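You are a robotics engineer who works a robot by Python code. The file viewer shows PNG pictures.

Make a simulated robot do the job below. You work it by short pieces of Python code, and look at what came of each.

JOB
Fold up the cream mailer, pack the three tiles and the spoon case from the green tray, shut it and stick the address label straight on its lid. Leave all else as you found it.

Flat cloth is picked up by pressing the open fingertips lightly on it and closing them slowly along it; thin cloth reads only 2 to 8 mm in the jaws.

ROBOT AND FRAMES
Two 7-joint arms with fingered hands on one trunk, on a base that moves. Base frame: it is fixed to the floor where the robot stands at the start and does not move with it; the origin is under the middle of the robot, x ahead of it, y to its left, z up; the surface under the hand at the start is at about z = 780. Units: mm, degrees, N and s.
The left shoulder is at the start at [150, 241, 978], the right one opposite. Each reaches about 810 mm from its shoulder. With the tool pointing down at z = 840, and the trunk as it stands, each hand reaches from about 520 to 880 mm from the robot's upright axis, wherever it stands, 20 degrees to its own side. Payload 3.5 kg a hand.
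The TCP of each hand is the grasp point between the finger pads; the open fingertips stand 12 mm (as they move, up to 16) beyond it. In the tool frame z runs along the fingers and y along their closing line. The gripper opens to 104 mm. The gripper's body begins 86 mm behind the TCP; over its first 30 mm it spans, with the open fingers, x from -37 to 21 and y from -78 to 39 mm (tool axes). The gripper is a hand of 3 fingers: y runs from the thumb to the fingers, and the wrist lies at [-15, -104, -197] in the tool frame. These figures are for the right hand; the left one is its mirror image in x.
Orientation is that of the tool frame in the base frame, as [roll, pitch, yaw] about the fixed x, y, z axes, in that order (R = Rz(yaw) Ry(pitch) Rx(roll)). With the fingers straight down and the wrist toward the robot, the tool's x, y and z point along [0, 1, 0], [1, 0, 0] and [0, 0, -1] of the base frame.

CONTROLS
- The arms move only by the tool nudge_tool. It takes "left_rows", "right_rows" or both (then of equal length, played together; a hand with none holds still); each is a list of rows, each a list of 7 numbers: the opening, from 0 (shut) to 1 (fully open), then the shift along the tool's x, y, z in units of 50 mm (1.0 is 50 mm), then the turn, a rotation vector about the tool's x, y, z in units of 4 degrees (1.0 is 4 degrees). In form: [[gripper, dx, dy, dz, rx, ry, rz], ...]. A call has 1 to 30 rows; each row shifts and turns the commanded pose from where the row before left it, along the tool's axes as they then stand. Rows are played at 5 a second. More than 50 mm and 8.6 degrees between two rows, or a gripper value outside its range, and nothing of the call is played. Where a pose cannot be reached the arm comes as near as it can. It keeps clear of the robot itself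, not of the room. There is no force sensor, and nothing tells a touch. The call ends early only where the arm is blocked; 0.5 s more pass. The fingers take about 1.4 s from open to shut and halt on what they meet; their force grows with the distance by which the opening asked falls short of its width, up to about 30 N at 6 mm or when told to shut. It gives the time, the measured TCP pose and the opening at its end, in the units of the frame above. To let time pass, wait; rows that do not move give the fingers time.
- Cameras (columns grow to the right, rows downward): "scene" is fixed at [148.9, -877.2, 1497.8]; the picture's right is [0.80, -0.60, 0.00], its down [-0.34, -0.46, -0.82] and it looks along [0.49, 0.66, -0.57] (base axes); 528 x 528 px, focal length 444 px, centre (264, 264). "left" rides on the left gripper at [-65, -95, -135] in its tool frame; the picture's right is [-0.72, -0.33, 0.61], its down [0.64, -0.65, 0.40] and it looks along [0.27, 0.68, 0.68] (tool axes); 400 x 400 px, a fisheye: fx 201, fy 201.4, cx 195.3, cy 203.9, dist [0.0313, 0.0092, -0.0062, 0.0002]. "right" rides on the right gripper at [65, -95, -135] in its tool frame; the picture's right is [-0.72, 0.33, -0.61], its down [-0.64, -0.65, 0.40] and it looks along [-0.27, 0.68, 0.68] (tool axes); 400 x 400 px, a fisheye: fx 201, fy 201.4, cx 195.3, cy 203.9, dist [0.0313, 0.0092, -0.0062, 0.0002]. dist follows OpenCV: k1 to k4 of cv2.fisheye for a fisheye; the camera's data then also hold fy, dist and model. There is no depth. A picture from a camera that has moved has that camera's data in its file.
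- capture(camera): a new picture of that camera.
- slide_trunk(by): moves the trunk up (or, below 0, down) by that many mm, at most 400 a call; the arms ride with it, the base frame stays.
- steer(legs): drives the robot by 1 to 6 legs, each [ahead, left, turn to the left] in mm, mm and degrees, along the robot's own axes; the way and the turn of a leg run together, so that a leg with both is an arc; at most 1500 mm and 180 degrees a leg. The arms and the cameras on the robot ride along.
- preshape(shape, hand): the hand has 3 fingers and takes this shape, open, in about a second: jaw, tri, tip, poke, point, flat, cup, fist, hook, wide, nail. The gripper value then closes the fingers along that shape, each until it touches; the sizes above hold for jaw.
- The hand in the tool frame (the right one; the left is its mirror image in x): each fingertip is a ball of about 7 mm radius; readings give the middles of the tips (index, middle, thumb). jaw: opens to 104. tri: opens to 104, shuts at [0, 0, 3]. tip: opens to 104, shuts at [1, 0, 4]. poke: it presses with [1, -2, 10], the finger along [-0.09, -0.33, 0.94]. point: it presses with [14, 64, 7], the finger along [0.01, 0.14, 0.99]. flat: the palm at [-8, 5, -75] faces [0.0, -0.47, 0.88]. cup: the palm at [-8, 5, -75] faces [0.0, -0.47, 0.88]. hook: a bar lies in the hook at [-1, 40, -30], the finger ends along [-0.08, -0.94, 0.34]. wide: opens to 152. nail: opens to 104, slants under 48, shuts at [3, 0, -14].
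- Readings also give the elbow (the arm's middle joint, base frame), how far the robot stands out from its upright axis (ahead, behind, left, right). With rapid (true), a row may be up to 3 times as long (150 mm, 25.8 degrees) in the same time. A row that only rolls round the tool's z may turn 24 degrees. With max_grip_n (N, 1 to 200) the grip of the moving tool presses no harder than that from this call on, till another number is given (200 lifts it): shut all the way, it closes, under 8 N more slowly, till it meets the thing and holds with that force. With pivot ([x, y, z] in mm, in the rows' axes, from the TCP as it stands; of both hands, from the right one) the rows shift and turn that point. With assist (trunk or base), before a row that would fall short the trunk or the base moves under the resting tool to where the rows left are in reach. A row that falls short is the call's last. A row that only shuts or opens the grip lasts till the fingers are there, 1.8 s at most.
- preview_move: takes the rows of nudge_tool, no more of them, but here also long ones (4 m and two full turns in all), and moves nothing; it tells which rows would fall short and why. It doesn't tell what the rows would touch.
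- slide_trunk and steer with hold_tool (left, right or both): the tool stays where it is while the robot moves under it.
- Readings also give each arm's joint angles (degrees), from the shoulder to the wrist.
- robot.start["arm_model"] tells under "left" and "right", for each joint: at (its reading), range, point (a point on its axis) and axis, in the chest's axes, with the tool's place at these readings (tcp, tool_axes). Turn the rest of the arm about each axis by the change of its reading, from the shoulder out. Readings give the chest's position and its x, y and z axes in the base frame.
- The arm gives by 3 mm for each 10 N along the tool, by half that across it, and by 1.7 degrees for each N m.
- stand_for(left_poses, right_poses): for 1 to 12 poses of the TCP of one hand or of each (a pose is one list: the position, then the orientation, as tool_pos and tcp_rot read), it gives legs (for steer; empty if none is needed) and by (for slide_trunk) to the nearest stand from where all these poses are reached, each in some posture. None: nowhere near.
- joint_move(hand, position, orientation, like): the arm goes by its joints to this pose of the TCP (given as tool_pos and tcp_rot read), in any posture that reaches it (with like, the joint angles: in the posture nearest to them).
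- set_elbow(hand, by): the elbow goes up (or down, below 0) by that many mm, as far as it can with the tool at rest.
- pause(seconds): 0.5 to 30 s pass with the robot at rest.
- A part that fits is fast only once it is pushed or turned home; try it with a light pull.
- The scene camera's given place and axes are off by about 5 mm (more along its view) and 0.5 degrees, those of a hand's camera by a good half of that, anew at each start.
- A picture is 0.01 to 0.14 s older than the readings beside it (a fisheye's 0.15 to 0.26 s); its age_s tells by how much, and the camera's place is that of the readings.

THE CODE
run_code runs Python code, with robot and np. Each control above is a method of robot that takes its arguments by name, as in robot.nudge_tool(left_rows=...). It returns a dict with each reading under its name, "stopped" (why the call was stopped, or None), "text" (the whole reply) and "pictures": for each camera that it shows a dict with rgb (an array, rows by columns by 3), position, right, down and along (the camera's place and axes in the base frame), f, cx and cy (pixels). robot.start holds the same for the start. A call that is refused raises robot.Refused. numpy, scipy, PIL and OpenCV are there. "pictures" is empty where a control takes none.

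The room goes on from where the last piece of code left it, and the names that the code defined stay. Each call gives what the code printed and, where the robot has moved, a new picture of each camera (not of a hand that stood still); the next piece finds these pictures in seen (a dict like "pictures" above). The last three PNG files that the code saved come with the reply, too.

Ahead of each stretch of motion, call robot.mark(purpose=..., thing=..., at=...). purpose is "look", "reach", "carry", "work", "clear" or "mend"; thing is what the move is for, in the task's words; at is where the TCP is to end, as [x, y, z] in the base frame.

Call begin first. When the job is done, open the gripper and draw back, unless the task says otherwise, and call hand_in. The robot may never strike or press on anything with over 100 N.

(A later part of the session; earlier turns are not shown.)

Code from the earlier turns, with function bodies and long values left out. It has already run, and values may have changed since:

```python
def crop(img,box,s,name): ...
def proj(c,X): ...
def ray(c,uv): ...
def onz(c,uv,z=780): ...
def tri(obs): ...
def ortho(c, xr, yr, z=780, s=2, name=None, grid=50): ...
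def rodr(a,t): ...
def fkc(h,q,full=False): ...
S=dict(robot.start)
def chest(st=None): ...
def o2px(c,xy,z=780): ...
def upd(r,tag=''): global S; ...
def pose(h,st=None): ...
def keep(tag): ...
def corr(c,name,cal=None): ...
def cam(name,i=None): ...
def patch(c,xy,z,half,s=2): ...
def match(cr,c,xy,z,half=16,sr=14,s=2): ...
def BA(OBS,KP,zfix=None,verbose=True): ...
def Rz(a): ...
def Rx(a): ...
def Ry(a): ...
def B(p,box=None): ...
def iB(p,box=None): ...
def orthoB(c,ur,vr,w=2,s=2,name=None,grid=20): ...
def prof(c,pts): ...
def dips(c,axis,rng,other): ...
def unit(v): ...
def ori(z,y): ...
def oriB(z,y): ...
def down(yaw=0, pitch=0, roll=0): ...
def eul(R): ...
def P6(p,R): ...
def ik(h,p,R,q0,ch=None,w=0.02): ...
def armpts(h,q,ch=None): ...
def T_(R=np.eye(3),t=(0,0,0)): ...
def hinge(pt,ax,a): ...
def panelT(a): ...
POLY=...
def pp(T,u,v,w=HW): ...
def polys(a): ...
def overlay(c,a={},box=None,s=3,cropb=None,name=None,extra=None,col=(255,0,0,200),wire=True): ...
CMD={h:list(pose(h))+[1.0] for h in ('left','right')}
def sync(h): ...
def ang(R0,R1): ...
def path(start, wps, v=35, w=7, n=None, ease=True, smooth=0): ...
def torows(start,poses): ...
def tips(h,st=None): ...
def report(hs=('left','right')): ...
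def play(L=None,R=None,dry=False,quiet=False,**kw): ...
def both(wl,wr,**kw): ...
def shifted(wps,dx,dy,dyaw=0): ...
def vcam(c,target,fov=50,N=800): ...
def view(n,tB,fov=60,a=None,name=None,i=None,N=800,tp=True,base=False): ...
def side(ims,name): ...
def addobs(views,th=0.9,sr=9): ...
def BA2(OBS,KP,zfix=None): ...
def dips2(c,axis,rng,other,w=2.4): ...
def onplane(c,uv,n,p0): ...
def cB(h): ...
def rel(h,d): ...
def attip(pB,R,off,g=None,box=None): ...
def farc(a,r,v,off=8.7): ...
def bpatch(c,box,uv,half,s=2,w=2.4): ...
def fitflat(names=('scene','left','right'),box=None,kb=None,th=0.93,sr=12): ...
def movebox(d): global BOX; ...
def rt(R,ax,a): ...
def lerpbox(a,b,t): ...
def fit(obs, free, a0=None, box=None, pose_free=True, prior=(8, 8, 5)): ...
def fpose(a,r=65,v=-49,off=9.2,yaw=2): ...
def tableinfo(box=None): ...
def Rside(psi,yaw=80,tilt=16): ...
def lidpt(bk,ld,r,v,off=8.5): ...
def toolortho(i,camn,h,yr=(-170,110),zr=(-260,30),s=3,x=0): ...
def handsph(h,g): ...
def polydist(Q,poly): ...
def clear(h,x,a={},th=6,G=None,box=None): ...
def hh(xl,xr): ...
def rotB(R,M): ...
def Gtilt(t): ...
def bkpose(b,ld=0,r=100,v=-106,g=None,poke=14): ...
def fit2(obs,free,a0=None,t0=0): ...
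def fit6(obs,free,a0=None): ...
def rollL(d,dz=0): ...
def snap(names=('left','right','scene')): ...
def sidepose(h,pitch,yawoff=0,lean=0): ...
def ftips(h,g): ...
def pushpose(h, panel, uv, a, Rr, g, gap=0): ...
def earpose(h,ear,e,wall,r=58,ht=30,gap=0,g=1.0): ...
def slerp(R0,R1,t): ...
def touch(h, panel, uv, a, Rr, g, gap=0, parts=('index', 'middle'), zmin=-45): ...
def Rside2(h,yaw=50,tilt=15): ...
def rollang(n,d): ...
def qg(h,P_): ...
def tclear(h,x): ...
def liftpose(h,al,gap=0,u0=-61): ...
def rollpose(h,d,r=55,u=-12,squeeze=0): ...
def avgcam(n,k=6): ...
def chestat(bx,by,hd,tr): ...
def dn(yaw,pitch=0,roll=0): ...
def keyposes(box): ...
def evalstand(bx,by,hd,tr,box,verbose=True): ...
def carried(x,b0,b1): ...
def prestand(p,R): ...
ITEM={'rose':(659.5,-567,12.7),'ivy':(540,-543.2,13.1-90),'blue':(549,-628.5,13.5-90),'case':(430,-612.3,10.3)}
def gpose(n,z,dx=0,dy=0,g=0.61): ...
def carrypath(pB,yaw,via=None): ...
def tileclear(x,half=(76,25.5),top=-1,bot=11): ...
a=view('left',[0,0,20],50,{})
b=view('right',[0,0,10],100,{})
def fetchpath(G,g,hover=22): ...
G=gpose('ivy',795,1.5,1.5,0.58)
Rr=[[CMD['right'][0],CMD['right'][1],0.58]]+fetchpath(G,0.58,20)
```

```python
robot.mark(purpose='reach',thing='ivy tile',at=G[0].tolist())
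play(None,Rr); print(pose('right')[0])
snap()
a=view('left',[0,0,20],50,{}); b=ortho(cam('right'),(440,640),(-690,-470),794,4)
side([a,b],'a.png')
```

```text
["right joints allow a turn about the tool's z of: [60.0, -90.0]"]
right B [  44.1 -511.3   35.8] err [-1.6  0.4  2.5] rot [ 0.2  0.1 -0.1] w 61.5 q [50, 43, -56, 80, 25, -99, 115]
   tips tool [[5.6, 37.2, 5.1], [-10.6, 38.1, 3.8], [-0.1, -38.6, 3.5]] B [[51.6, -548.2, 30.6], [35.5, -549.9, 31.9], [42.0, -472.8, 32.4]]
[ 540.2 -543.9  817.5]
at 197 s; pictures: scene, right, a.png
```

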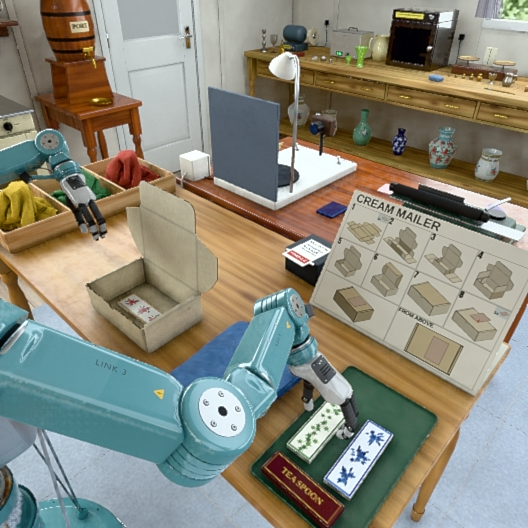

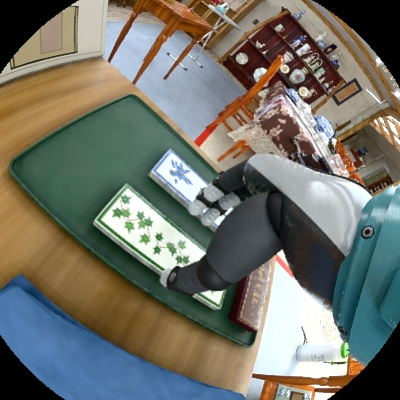

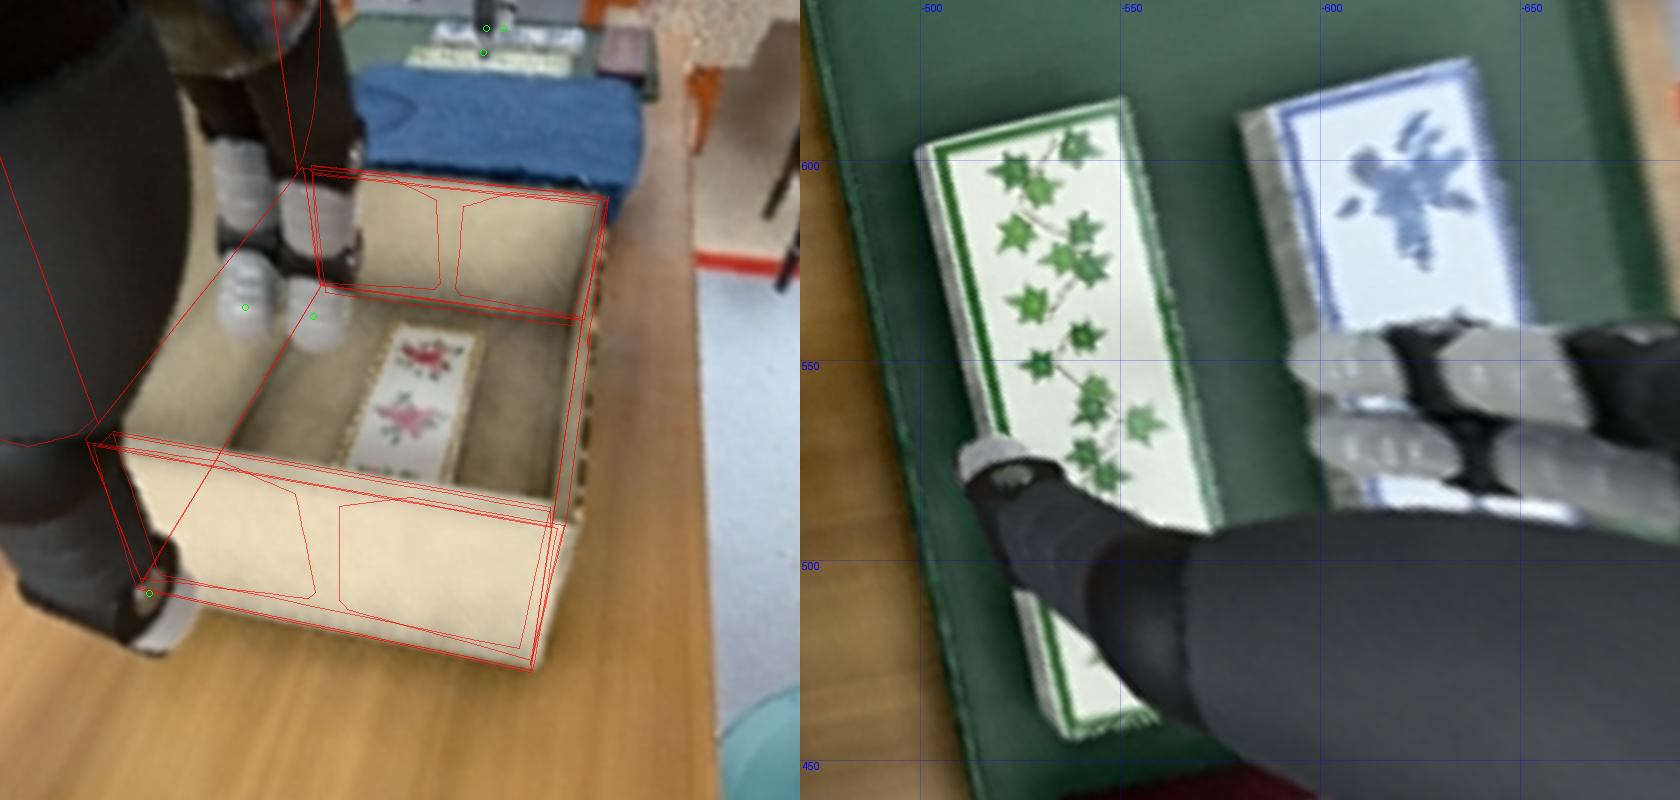

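```python
ITEM['ivy']=(537.5,-544.2,13.3-90)
G=gpose('ivy',794,2.5,1.0,0.58)
Rr=[[G[0]+[0,0,dz],G[1],g] for dz,g in ((12,0.58),(5,0.54),(1,0.54),(0,0.54),(0,0.3))]
play(None,Rr); print(pose('right')[0],tips('right').round(1))
snap(('right',))
a=view('right',G[0],70,None,base=True); b=ortho(cam('right'),(440,640),(-690,-470),794,4)
side([a,b],'a.png')
```

```text
["right joints allow a turn about the tool's z of: [60.0, -90.0]"]
right B [  44.9 -511.3   13.6] err [0.8 0.9 1.3] rot [-0.2 -0.   0.1] w 46.5 q [49, 42, -58, 77, 25, -96, 116]
   tips tool [[5.8, 31.1, 4.0], [-10.8, 30.8, 3.4], [0.2, -29.1, 2.0]] B [[52.5, -542.0, 9.7], [35.9, -542.7, 10.3], [43.4, -482.2, 11.5]]
[ 541.  -543.7  795.3] [[ 553.9 -572.6  791.4]
 [ 537.6 -576.2  792. ]
 [ 534.5 -515.4  793.2]]
at 199 s; pictures: scene, right, a.png
```

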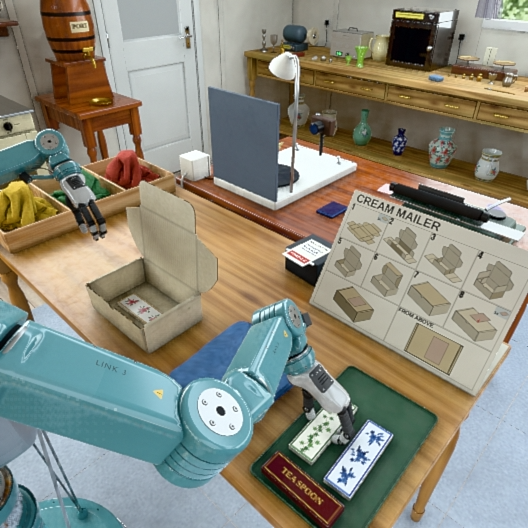

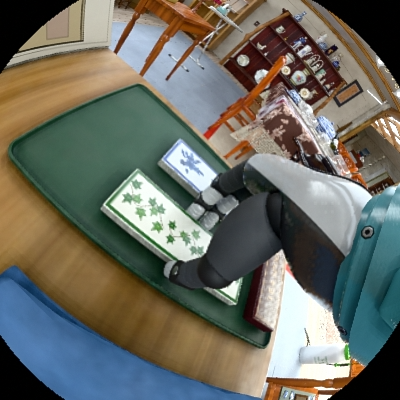

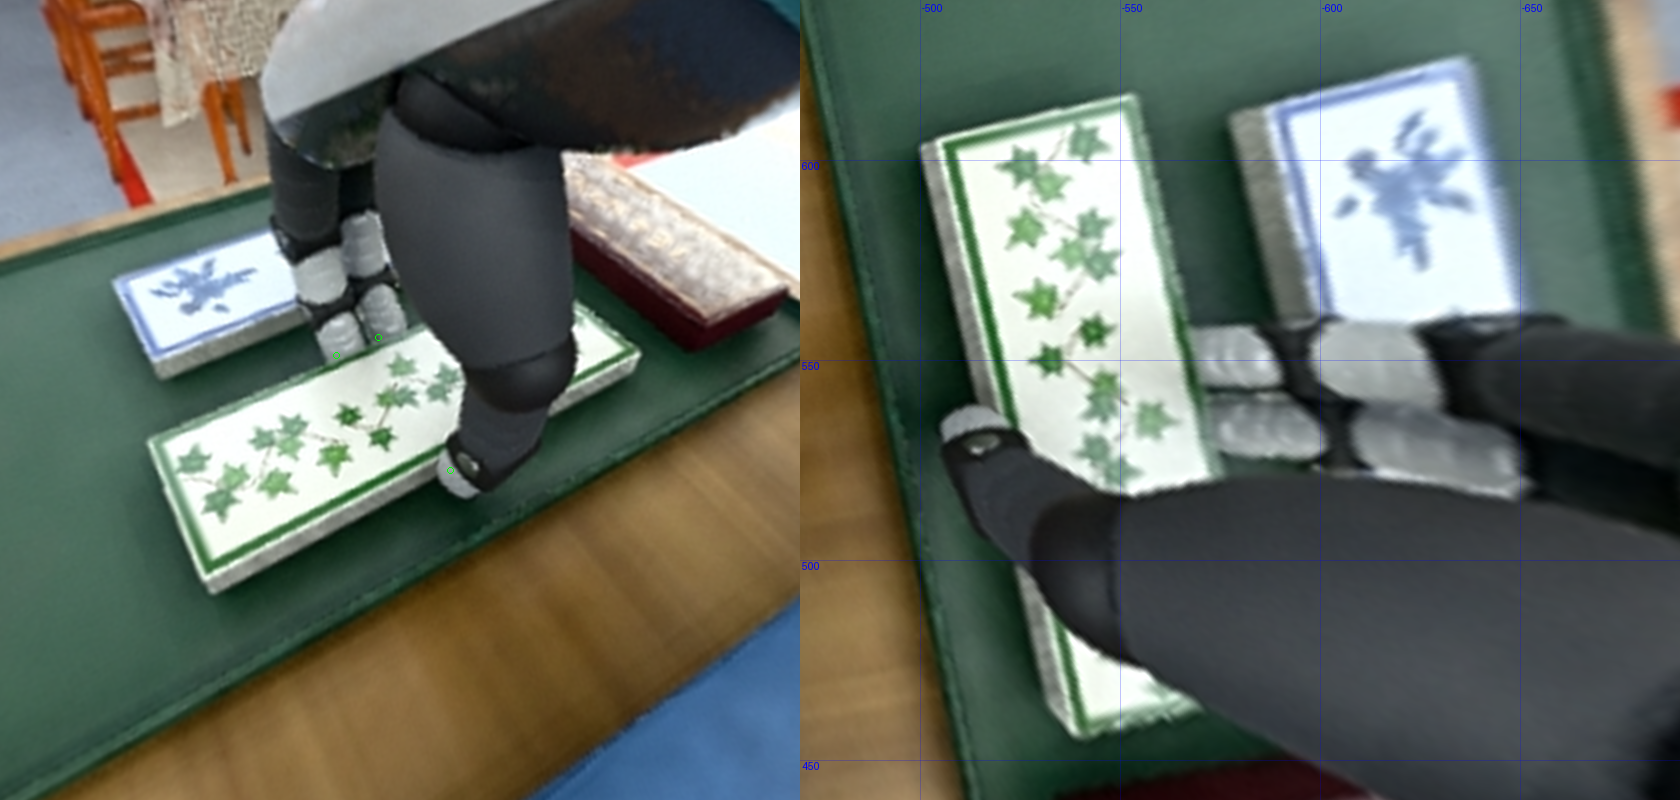

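```python
def carry2(pB,yaw,g):
    R=down(yaw); pB=np.array(pB,float); p0=CMD['right'][0]; R0=CMD['right'][1]
    P0=[[p0+[0,0,dz],R0,g] for dz in (7,20)]
    w1=p0+(B([0,-200,0])-p0)*[0.2,0.2,0]; w1[2]=885
    W=[(p0+[0,0,42],R0,None),(w1,slerp(R0,R,0.15),None),(B([-14,-150,122]),slerp(R0,R,0.93),None),(B([pB[0]-3,pB[1]-8,116]),R,None),(B([pB[0],pB[1],pB[2]+26]),R,None)]
    P=path(P0[-1],W,v=36,w=7.5,smooth=1)
    return P0+P+[[B(pB+[0,0,d]),R,g] for d in (14,6,1.5,0)]
Rr=carry2([-3,6,22.3],0.3,0.3)
bad=0
for x in Rr:
    c=clear('right',[x[0],x[1],0.45],th=12); t=tileclear(x)
    if c or t[0]<35: print(iB(x[0]).round(0),c,t,hh(CMD['left'],x))
    if t[0]<15: bad=1
r=play(None,Rr,dry=True)
if not bad and 'every row' in r['text']:
    robot.mark(purpose='carry',thing='ivy tile into the mailer',at=Rr[-1][0].tolist())
    play(None,Rr); snap()
    a=view('left',[0,0,20],50,None); b=view('right',[0,0,20],90,None)
    side([a,b],'a.png')
```

```text
[  44. -512.   19.] table[middle]9 (335, 'DR') middle-wrist 486
[  -1. -231.  117.]  (33, 'DR') middle-cam 251
[  -6. -198.  119.]  (31, 'TR') middle-cam 234
[ -11. -164.  121.]  (32, 'TR') middle-cam 220
[ -12. -130.  121.]  (32, 'TR') middle-cam 199
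[-11. -95. 120.]  (31, 'TR') middle-cam 172
[ -9. -59. 118.]  (30, 'TR') index-cam 145
[ -7. -26. 113.]  (25, 'TR') index-cam 121
[-5. -5. 97.]  (28, 'TR') index-cam 101
[-4.  3. 70.]  (28, 'IL') index-cam 90
[-3.  6. 48.]  (25, 'IL') index-cam 88
[-3.  6. 36.]  (25, 'IL') index-cam 88
[-3.  6. 28.]  (25, 'IL') index-cam 89
[-3.  6. 24.] floor:index[z4]11 floor:middle[z4]10 floor:thumb[z3]11 (25, 'IL') index-cam 89
[-3.  6. 22.] floor:index[z4]9 floor:middle[z4]9 floor:thumb[z3]9 (25, 'IL') index-cam 89
preview 25 rows: every row is in reach
right fingertips at the last pose, as now bent (base frame): [[431.0, -30.0, 801.0], [435.0, -47.0, 802.0], [374.0, -47.0, 803.0]]
["right joints allow a turn about the tool's z of: [40.0, -70.0]"]
right B [-3.2  8.5 22.8] err [-0.6  2.4  0.5] rot [ 0.1  0.1 -0.2] w 43.0 q [58, -5, -89, 77, 15, -82, 87]
   tips tool [[7.6, 29.0, 4.0], [-11.0, 29.8, 3.1], [-1.5, -29.9, 2.5]] B [[25.8, 16.1, 18.8], [26.6, -2.5, 19.6], [-33.1, 6.9, 20.3]]
at 205 s; pictures: scene, right, a.png
```

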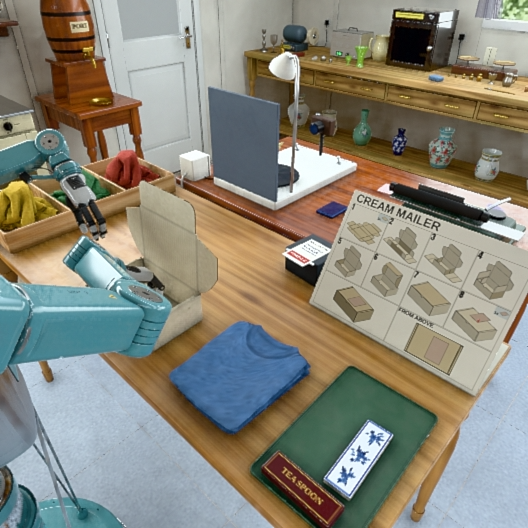

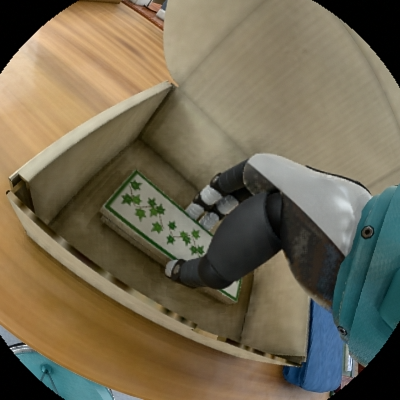

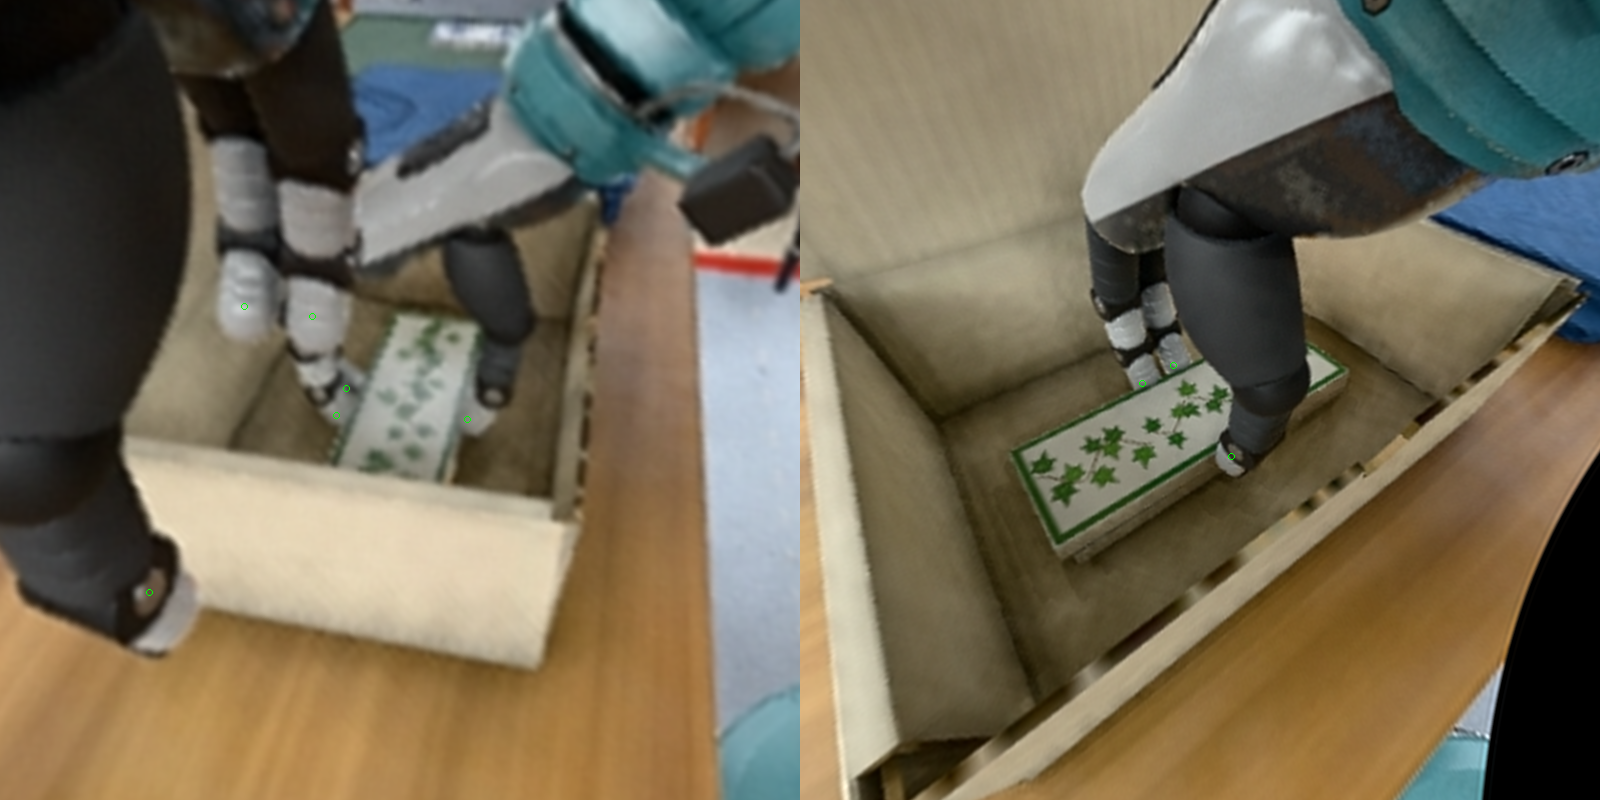

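```python
ITEM['blue']=(547,-629,13.5-90)
G=gpose('blue',794.3,1,0,0.63)
Rr=[[CMD['right'][0],CMD['right'][1],0.58]]+fetchpath(G,0.63,24)+[[G[0]+[0,0,dz],G[1],0.63] for dz in (11,3,0)]
Rr=qg('right',Rr)
print([clear('right',x,th=8) for x in Rr if clear('right',x,th=8)])
r=play(None,Rr,dry=True)
if 'every row' in r['text']:
    robot.mark(purpose='reach',thing='blue tile',at=G[0].tolist())
    play(None,Rr); print(pose('right')[0],tips('right').round(1))
    snap()
    a=view('right',G[0],70,None,base=True); b=ortho(cam('right'),(440,640),(-720,-520),794,4)
    side([a,b],'a.png')
```

```text
['table[middle]6', 'table[middle]3']
preview 23 rows: every row is in reach
right fingertips at the last pose, as now bent (base frame): [[561.0, -654.0, 791.0], [544.0, -659.0, 792.0], [540.0, -598.0, 792.0]]
["right joints allow a turn about the tool's z of: [40.0, -80.0]"]
right B [  36.9 -595.    13.1] err [-0.3  1.3  0.5] rot [-0.2  0.1 -0.2] w 64.4 q [49, 50, -58, 72, 29, -86, 110]
   tips tool [[6.6, 39.0, 4.3], [-11.2, 40.5, 2.8], [-0.6, -39.8, 2.6]] B [[45.8, -633.5, 8.9], [28.1, -636.0, 10.5], [34.1, -555.3, 10.4]]
[ 547.7 -627.5  794.8] [[ 563.1 -664.   790.6]
 [ 546.1 -669.5  792.2]
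 [ 538.  -588.9  792.1]]
at 210 s; pictures: scene, right, a.png
```

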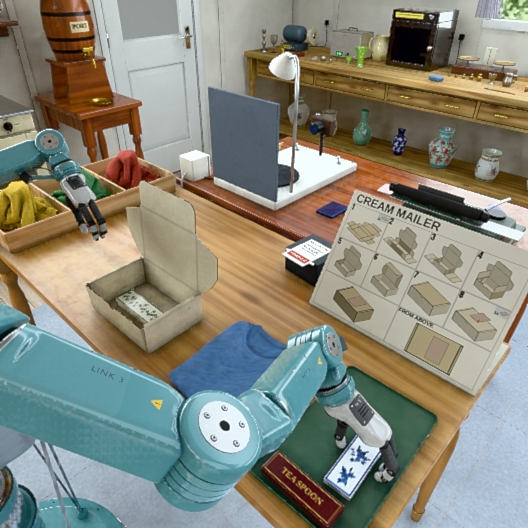

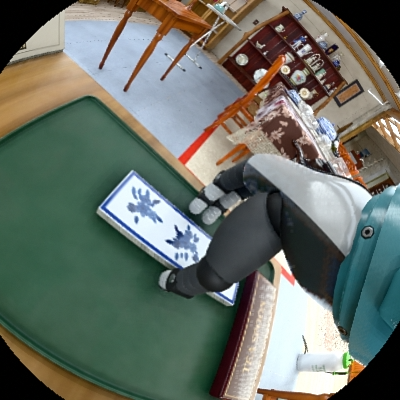

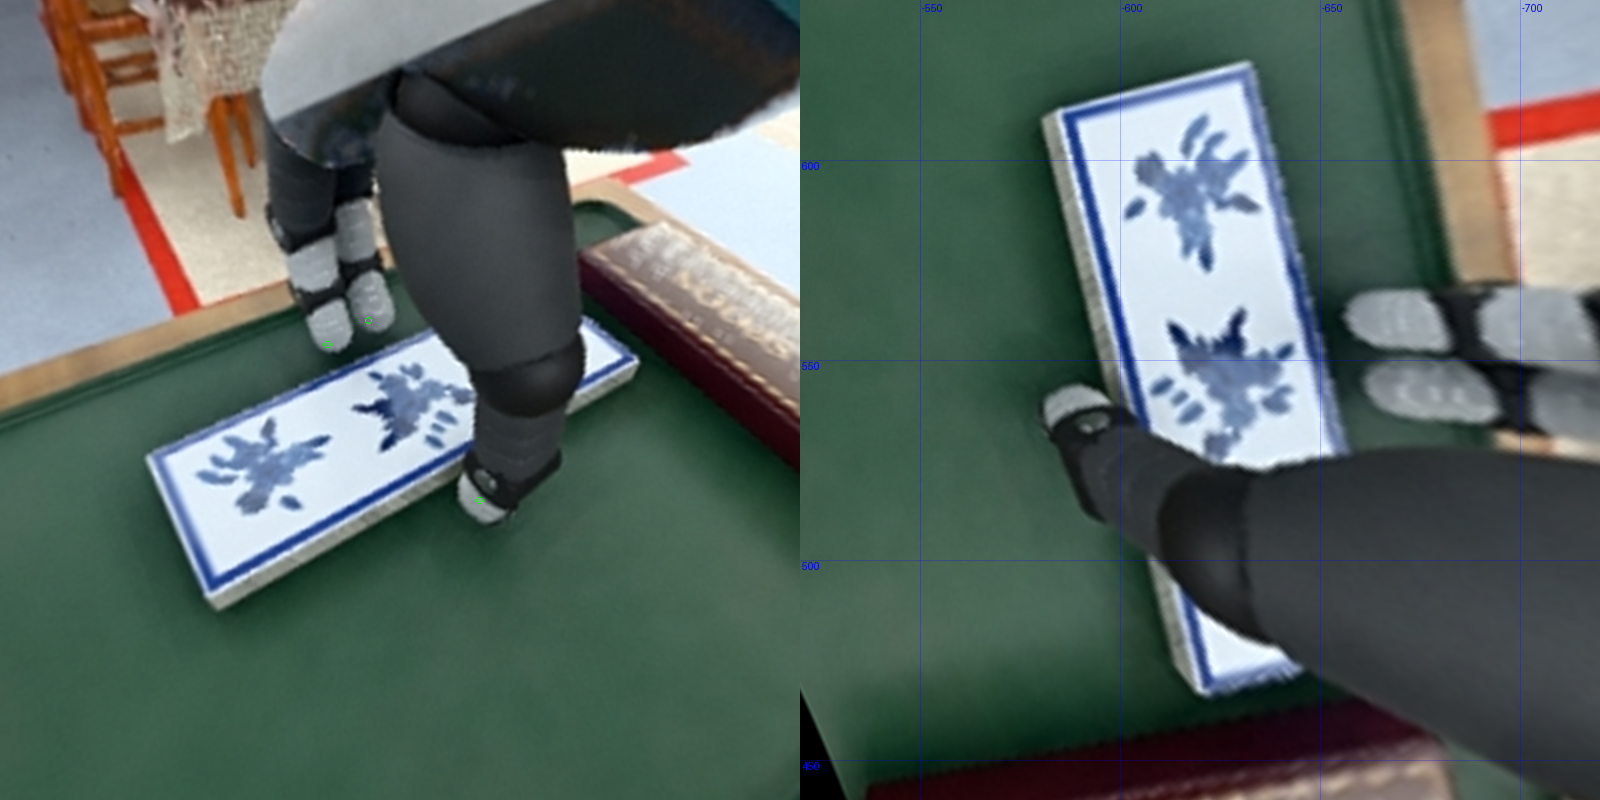

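```python
play(None,[[G[0],G[1],0.3]])
if 42<S['right_width']<51:
    Rr=carry2([-3,2.5,32.2],0.0,0.3)
    print(min(tileclear(x)[0] for x in Rr),[clear('right',[x[0],x[1],0.45],th=8) for x in Rr if clear('right',[x[0],x[1],0.45],th=8)])
    r=play(None,Rr,dry=True)
    if 'every row' in r['text']:
        robot.mark(purpose='carry',thing='blue tile into the mailer',at=Rr[-1][0].tolist())
        play(None,Rr); snap()
        a=view('left',[0,0,25],50,None); b=view('right',[0,0,25],90,None)
        side([a,b],'a.png')
```

```text
["right joints allow a turn about the tool's z of: [40.0, -80.0]"]
right B [  36.8 -594.9   14.6] err [-0.5  1.3  2. ] rot [-0.1 -0.1 -0.1] w 46.5 q [49, 50, -58, 72, 29, -86, 110]
   tips tool [[6.1, 28.3, 3.7], [-10.7, 29.0, 4.0], [-0.6, -32.9, 3.3]] B [[44.5, -622.8, 11.0], [27.8, -624.5, 10.6], [34.2, -562.1, 11.2]]
26 []
preview 27 rows: every row is in reach
right fingertips at the last pose, as now bent (base frame): [[431.0, -34.0, 810.0], [434.0, -51.0, 810.0], [371.0, -51.0, 811.0]]
["right joints allow a turn about the tool's z of: [40.0, -70.0]"]
right B [-4.4  3.3 32.8] err [-1.5  0.6  0.6] rot [ 0.2 -0.1  0.4] w 42.4 q [59, -4, -89, 79, 16, -83, 87]
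   tips tool [[6.1, 27.4, 3.9], [-10.7, 29.0, 4.0], [0.2, -30.7, 3.3]] B [[23.0, 9.6, 29.0], [24.7, -7.2, 28.8], [-35.1, 3.3, 29.4]]
at 217 s; pictures: scene, right, a.png
```

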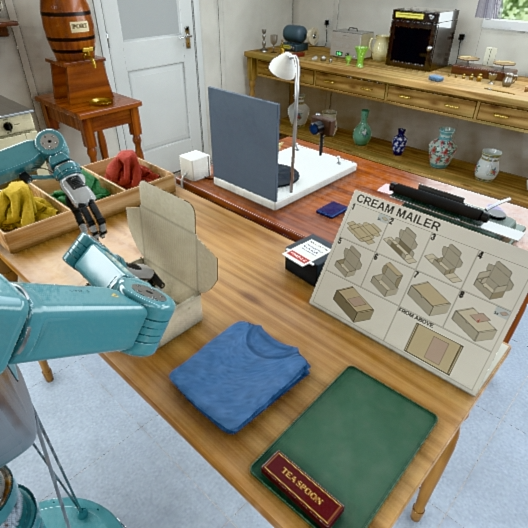

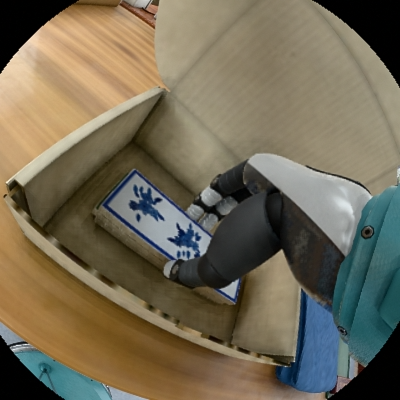

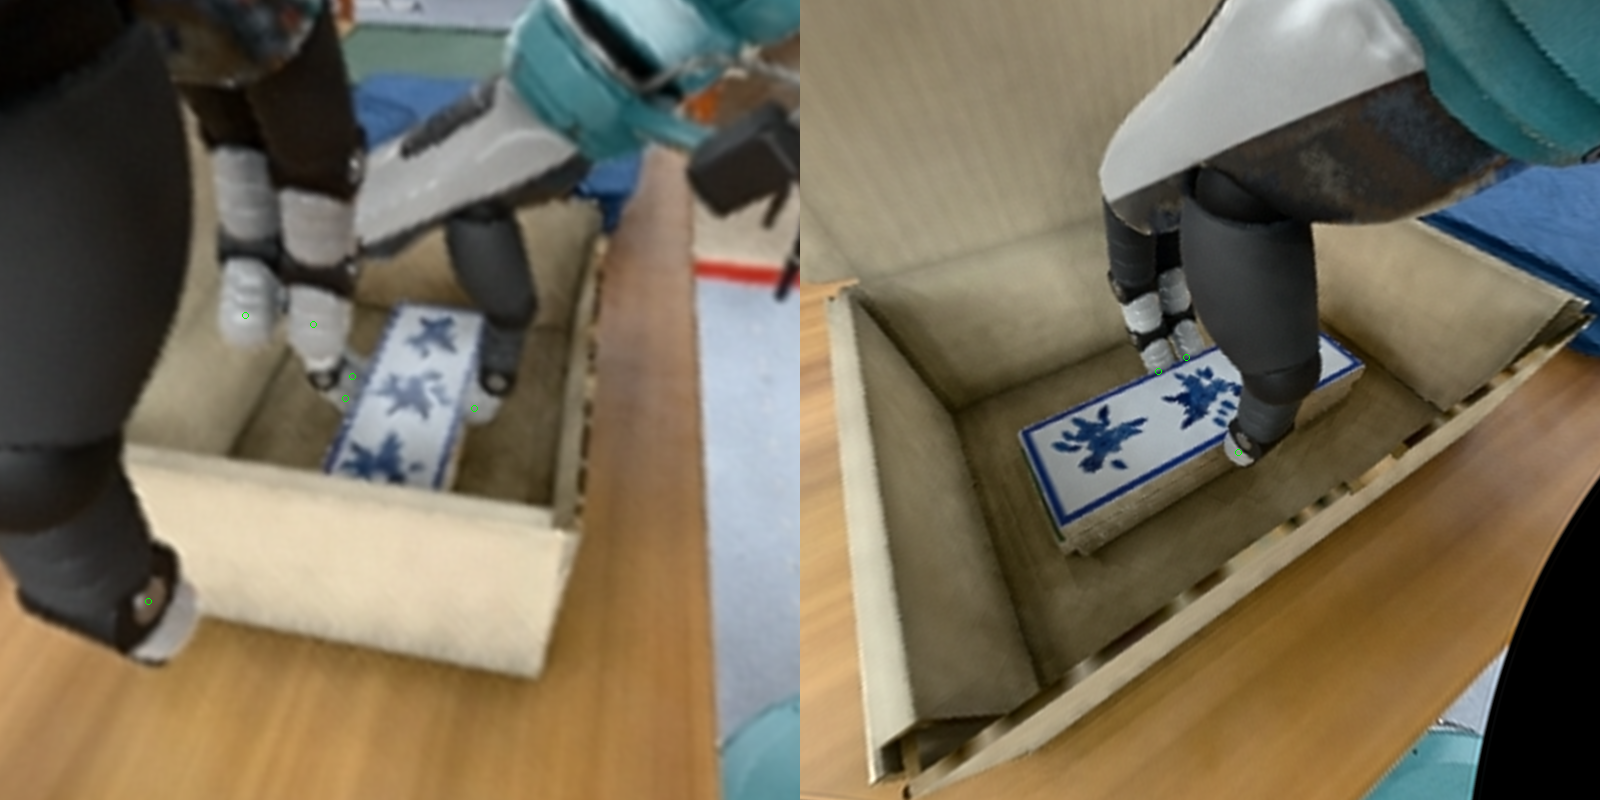

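```python
ITEM['case']=(428.5,-613,10.3)
G=gpose('case',800.5,1,0,0.58)
Rr=[[CMD['right'][0],CMD['right'][1],0.58]]+fetchpath(G,0.58,30)+[[G[0]+[0,0,dz],G[1],0.58] for dz in (15,5,0)]
Rr=qg('right',Rr)
print([clear('right',x,th=8) for x in Rr if clear('right',x,th=8)],[x[0].round().tolist() for x in Rr[-9:]])
r=play(None,Rr,dry=True)
if 'every row' in r['text']:
    robot.mark(purpose='reach',thing='spoon case',at=G[0].tolist())
    play(None,Rr); print(pose('right')[0],tips('right').round(1))
    snap()
    a=view('right',G[0],70,None,base=True); b=ortho(cam('right'),(340,540),(-720,-520),803,4)
    side([a,b],'a.png')
```

```text
[] [[429.0, -455.0, 888.0], [431.0, -493.0, 885.0], [431.0, -529.0, 876.0], [430.0, -563.0, 860.0], [429.0, -591.0, 843.0], [428.0, -612.0, 830.0], [428.0, -612.0, 816.0], [428.0, -612.0, 806.0], [428.0, -612.0, 800.0]]
preview 22 rows: every row is in reach
right fingertips at the last pose, as now bent (base frame): [[455.0, -600.0, 797.0], [459.0, -616.0, 797.0], [398.0, -617.0, 798.0]]
["right joints allow a turn about the tool's z of: [160.0, 0.0]"]
right B [ -77.5 -559.8   20.6] err [ 0.6 -0.7  1.8] rot [0.1 0.  0.1] w 60.4 q [45, 88, -84, 106, 23, -19, 68]
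   tips tool [[5.8, 38.2, 3.7], [-10.8, 37.1, 4.1], [0.2, -38.0, 3.3]] B [[-39.3, -553.7, 16.9], [-40.3, -570.3, 16.5], [-115.5, -559.8, 17.3]]
[ 428.9 -612.7  802.3] [[ 465.4 -600.1  798.6]
 [ 467.3 -616.6  798.2]
 [ 391.5 -619.4  799. ]]
at 223 s; pictures: scene, right, a.png
```

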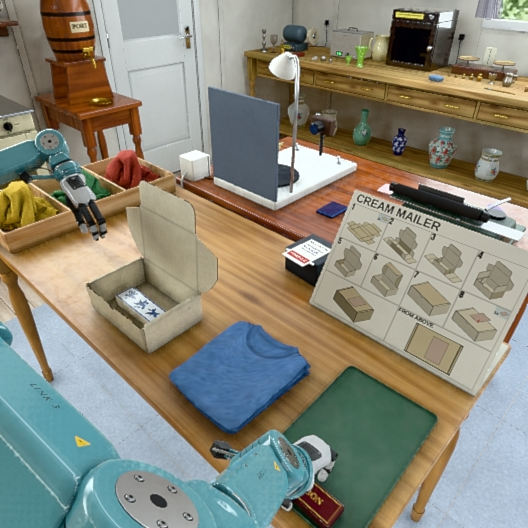

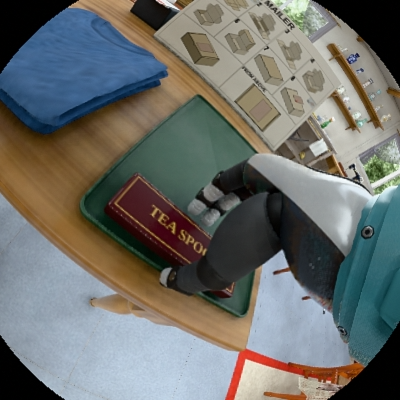

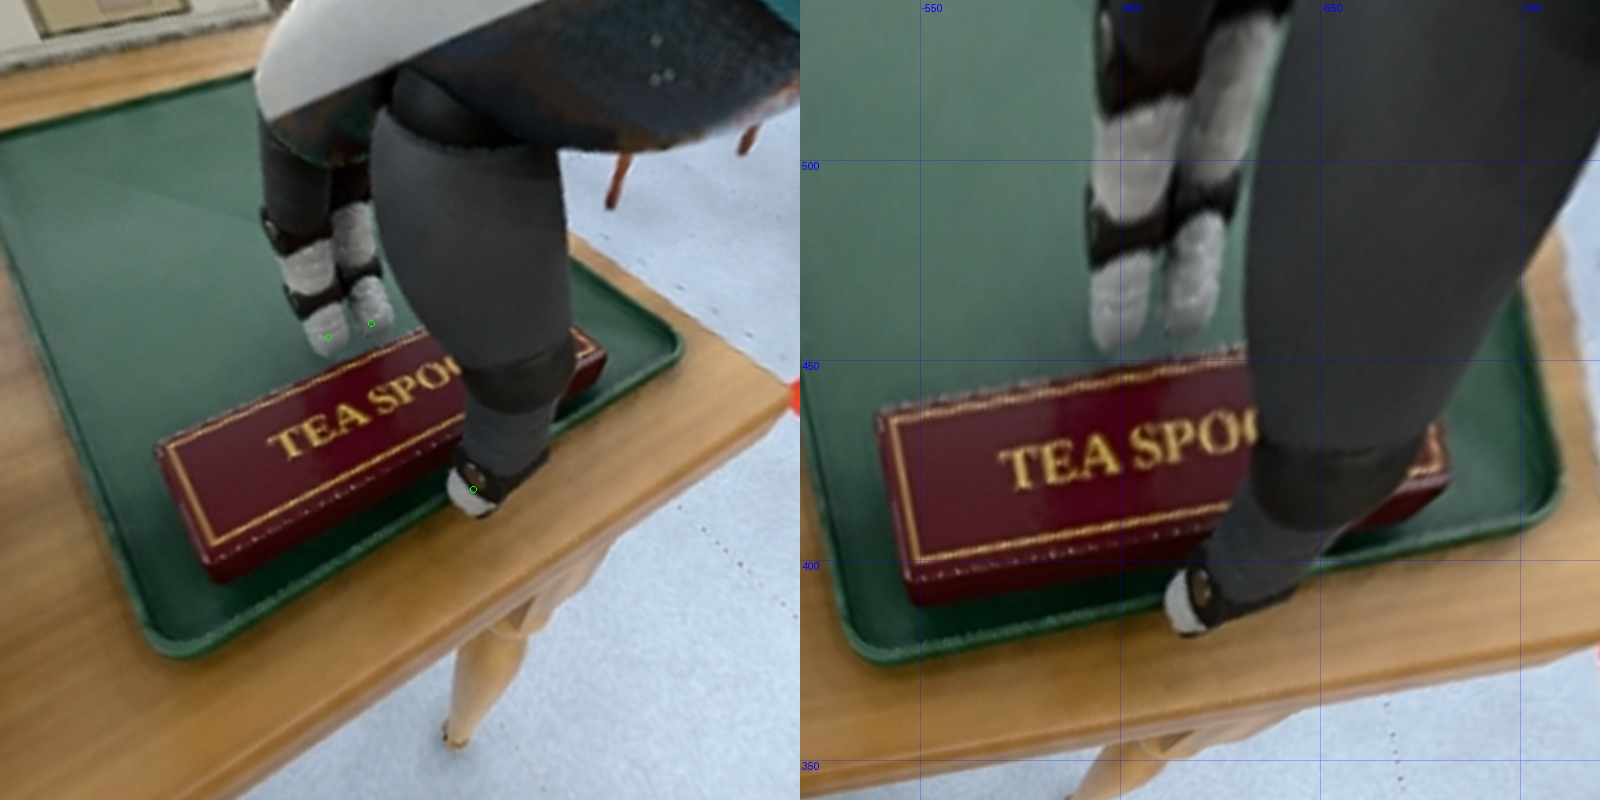

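```python
play(None,[[G[0]+[1,0,0],G[1],0.2]]); zg=pose('right')[0][2]; print(zg)
if 35<S['right_width']<48:
    Rr=carry2([-3,-1,31.5+zg-785-0.5],0.0,0.2)
    print(min(tileclear(x,(72,22),-5,17)[0] for x in Rr),[clear('right',[x[0],x[1],0.4],th=8) for x in Rr if clear('right',[x[0],x[1],0.4],th=8)])
    r=play(None,Rr,dry=True)
    if 'every row' in r['text']:
        robot.mark(purpose='carry',thing='spoon case into the mailer',at=Rr[-1][0].tolist())
        play(None,Rr); snap()
        a=view('left',[0,0,35],50,None); b=view('right',[0,0,35],90,None)
        side([a,b],'a.png')
```

```text
["right joints allow a turn about the tool's z of: [160.0, 0.0]"]
right B [ -76.1 -559.2   20. ] err [0.9 0.1 1.2] rot [0.2 0.  0.1] w 40.4 q [45, 88, -84, 105, 24, -19, 67]
   tips tool [[5.2, 26.1, 3.9], [-11.1, 25.9, 3.9], [0.5, -29.3, 3.8]] B [[-50.0, -553.8, 16.1], [-50.1, -570.1, 16.1], [-105.4, -558.9, 16.2]]
801.7
20 []
preview 25 rows: every row is in reach
right fingertips at the last pose, as now bent (base frame): [[428.0, -38.0, 826.0], [431.0, -55.0, 826.0], [375.0, -53.0, 827.0]]
["right joints allow a turn about the tool's z of: [50.0, -130.0]"]
right B [-4.5 -0.5 47.8] err [-1.5  0.2  0.1] rot [0.2 0.  0.4] w 38.0 q [61, -2, -88, 83, 17, -86, 87]
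   tips tool [[5.2, 26.1, 3.9], [-11.1, 25.9, 3.9], [0.1, -27.5, 2.6]] B [[21.6, 4.9, 43.9], [21.5, -11.4, 43.9], [-32.0, -0.6, 45.2]]
at 229 s; pictures: scene, right, a.png
```

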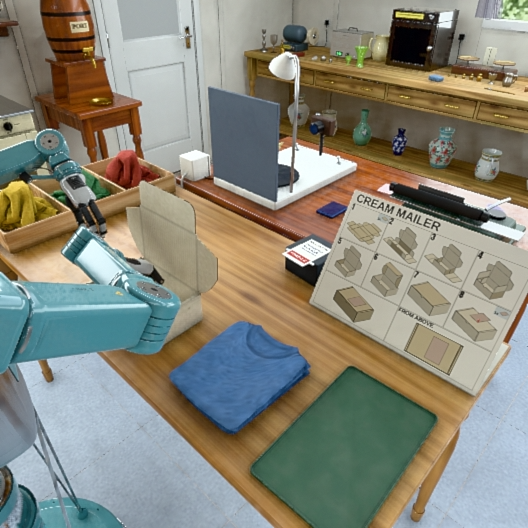

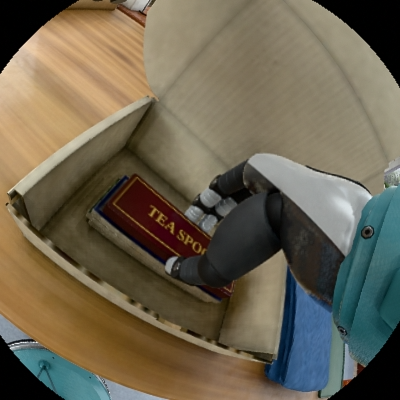

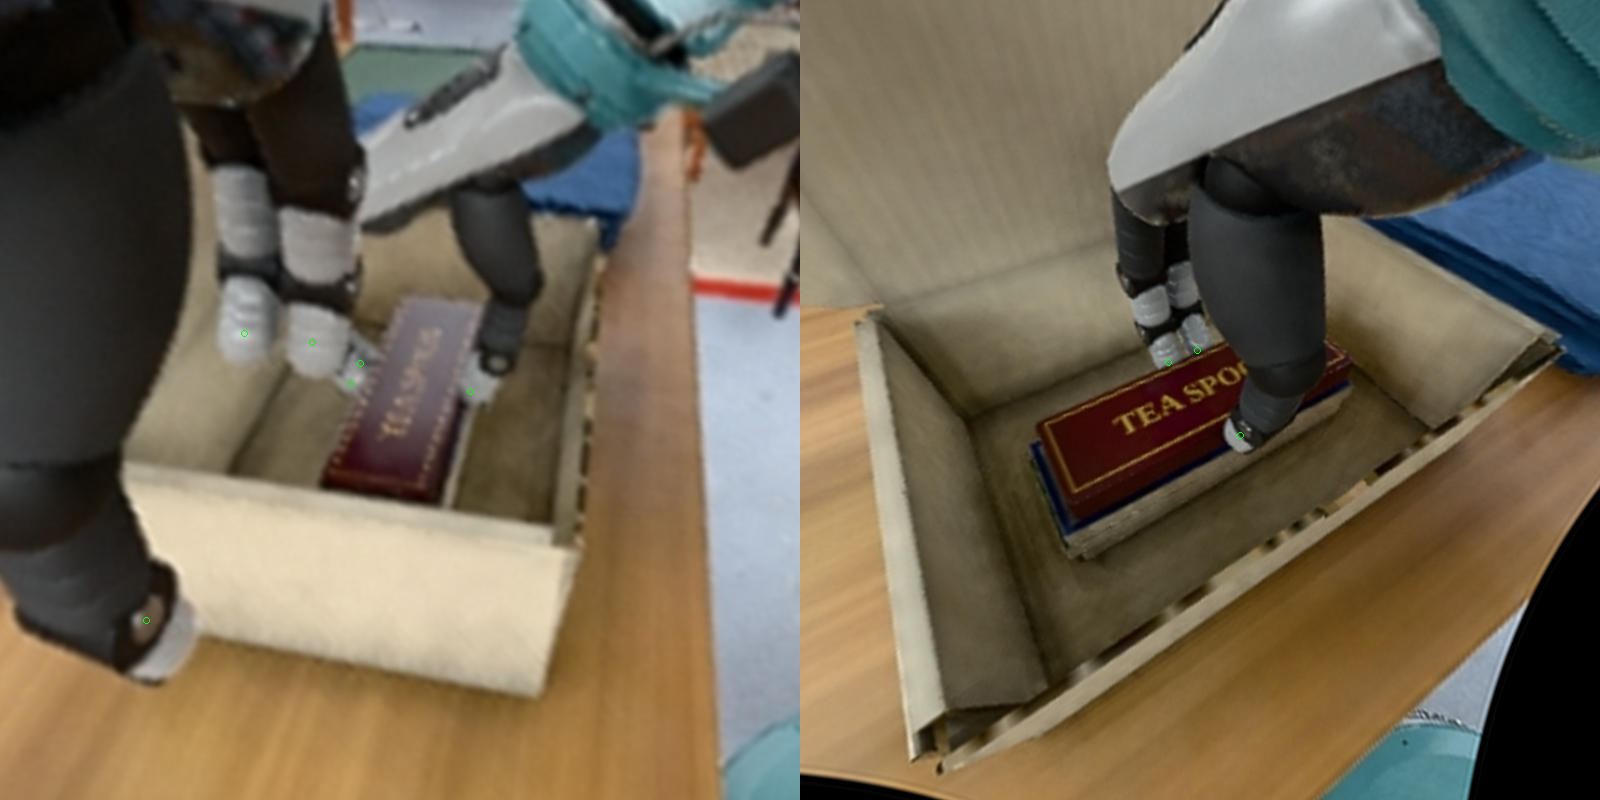

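```python
keep('packed')
avgcam('scene')
a=view('scene',[60,0,160],26,{},N=900); b=view('left',[20,20,110],100,{},N=900)
side([a,b],'a.png')
c=view('right',[30,20,80],115,{},N=1000); c.save('b.png')
```

```text
at 229 s; pictures: a.png, b.png
```

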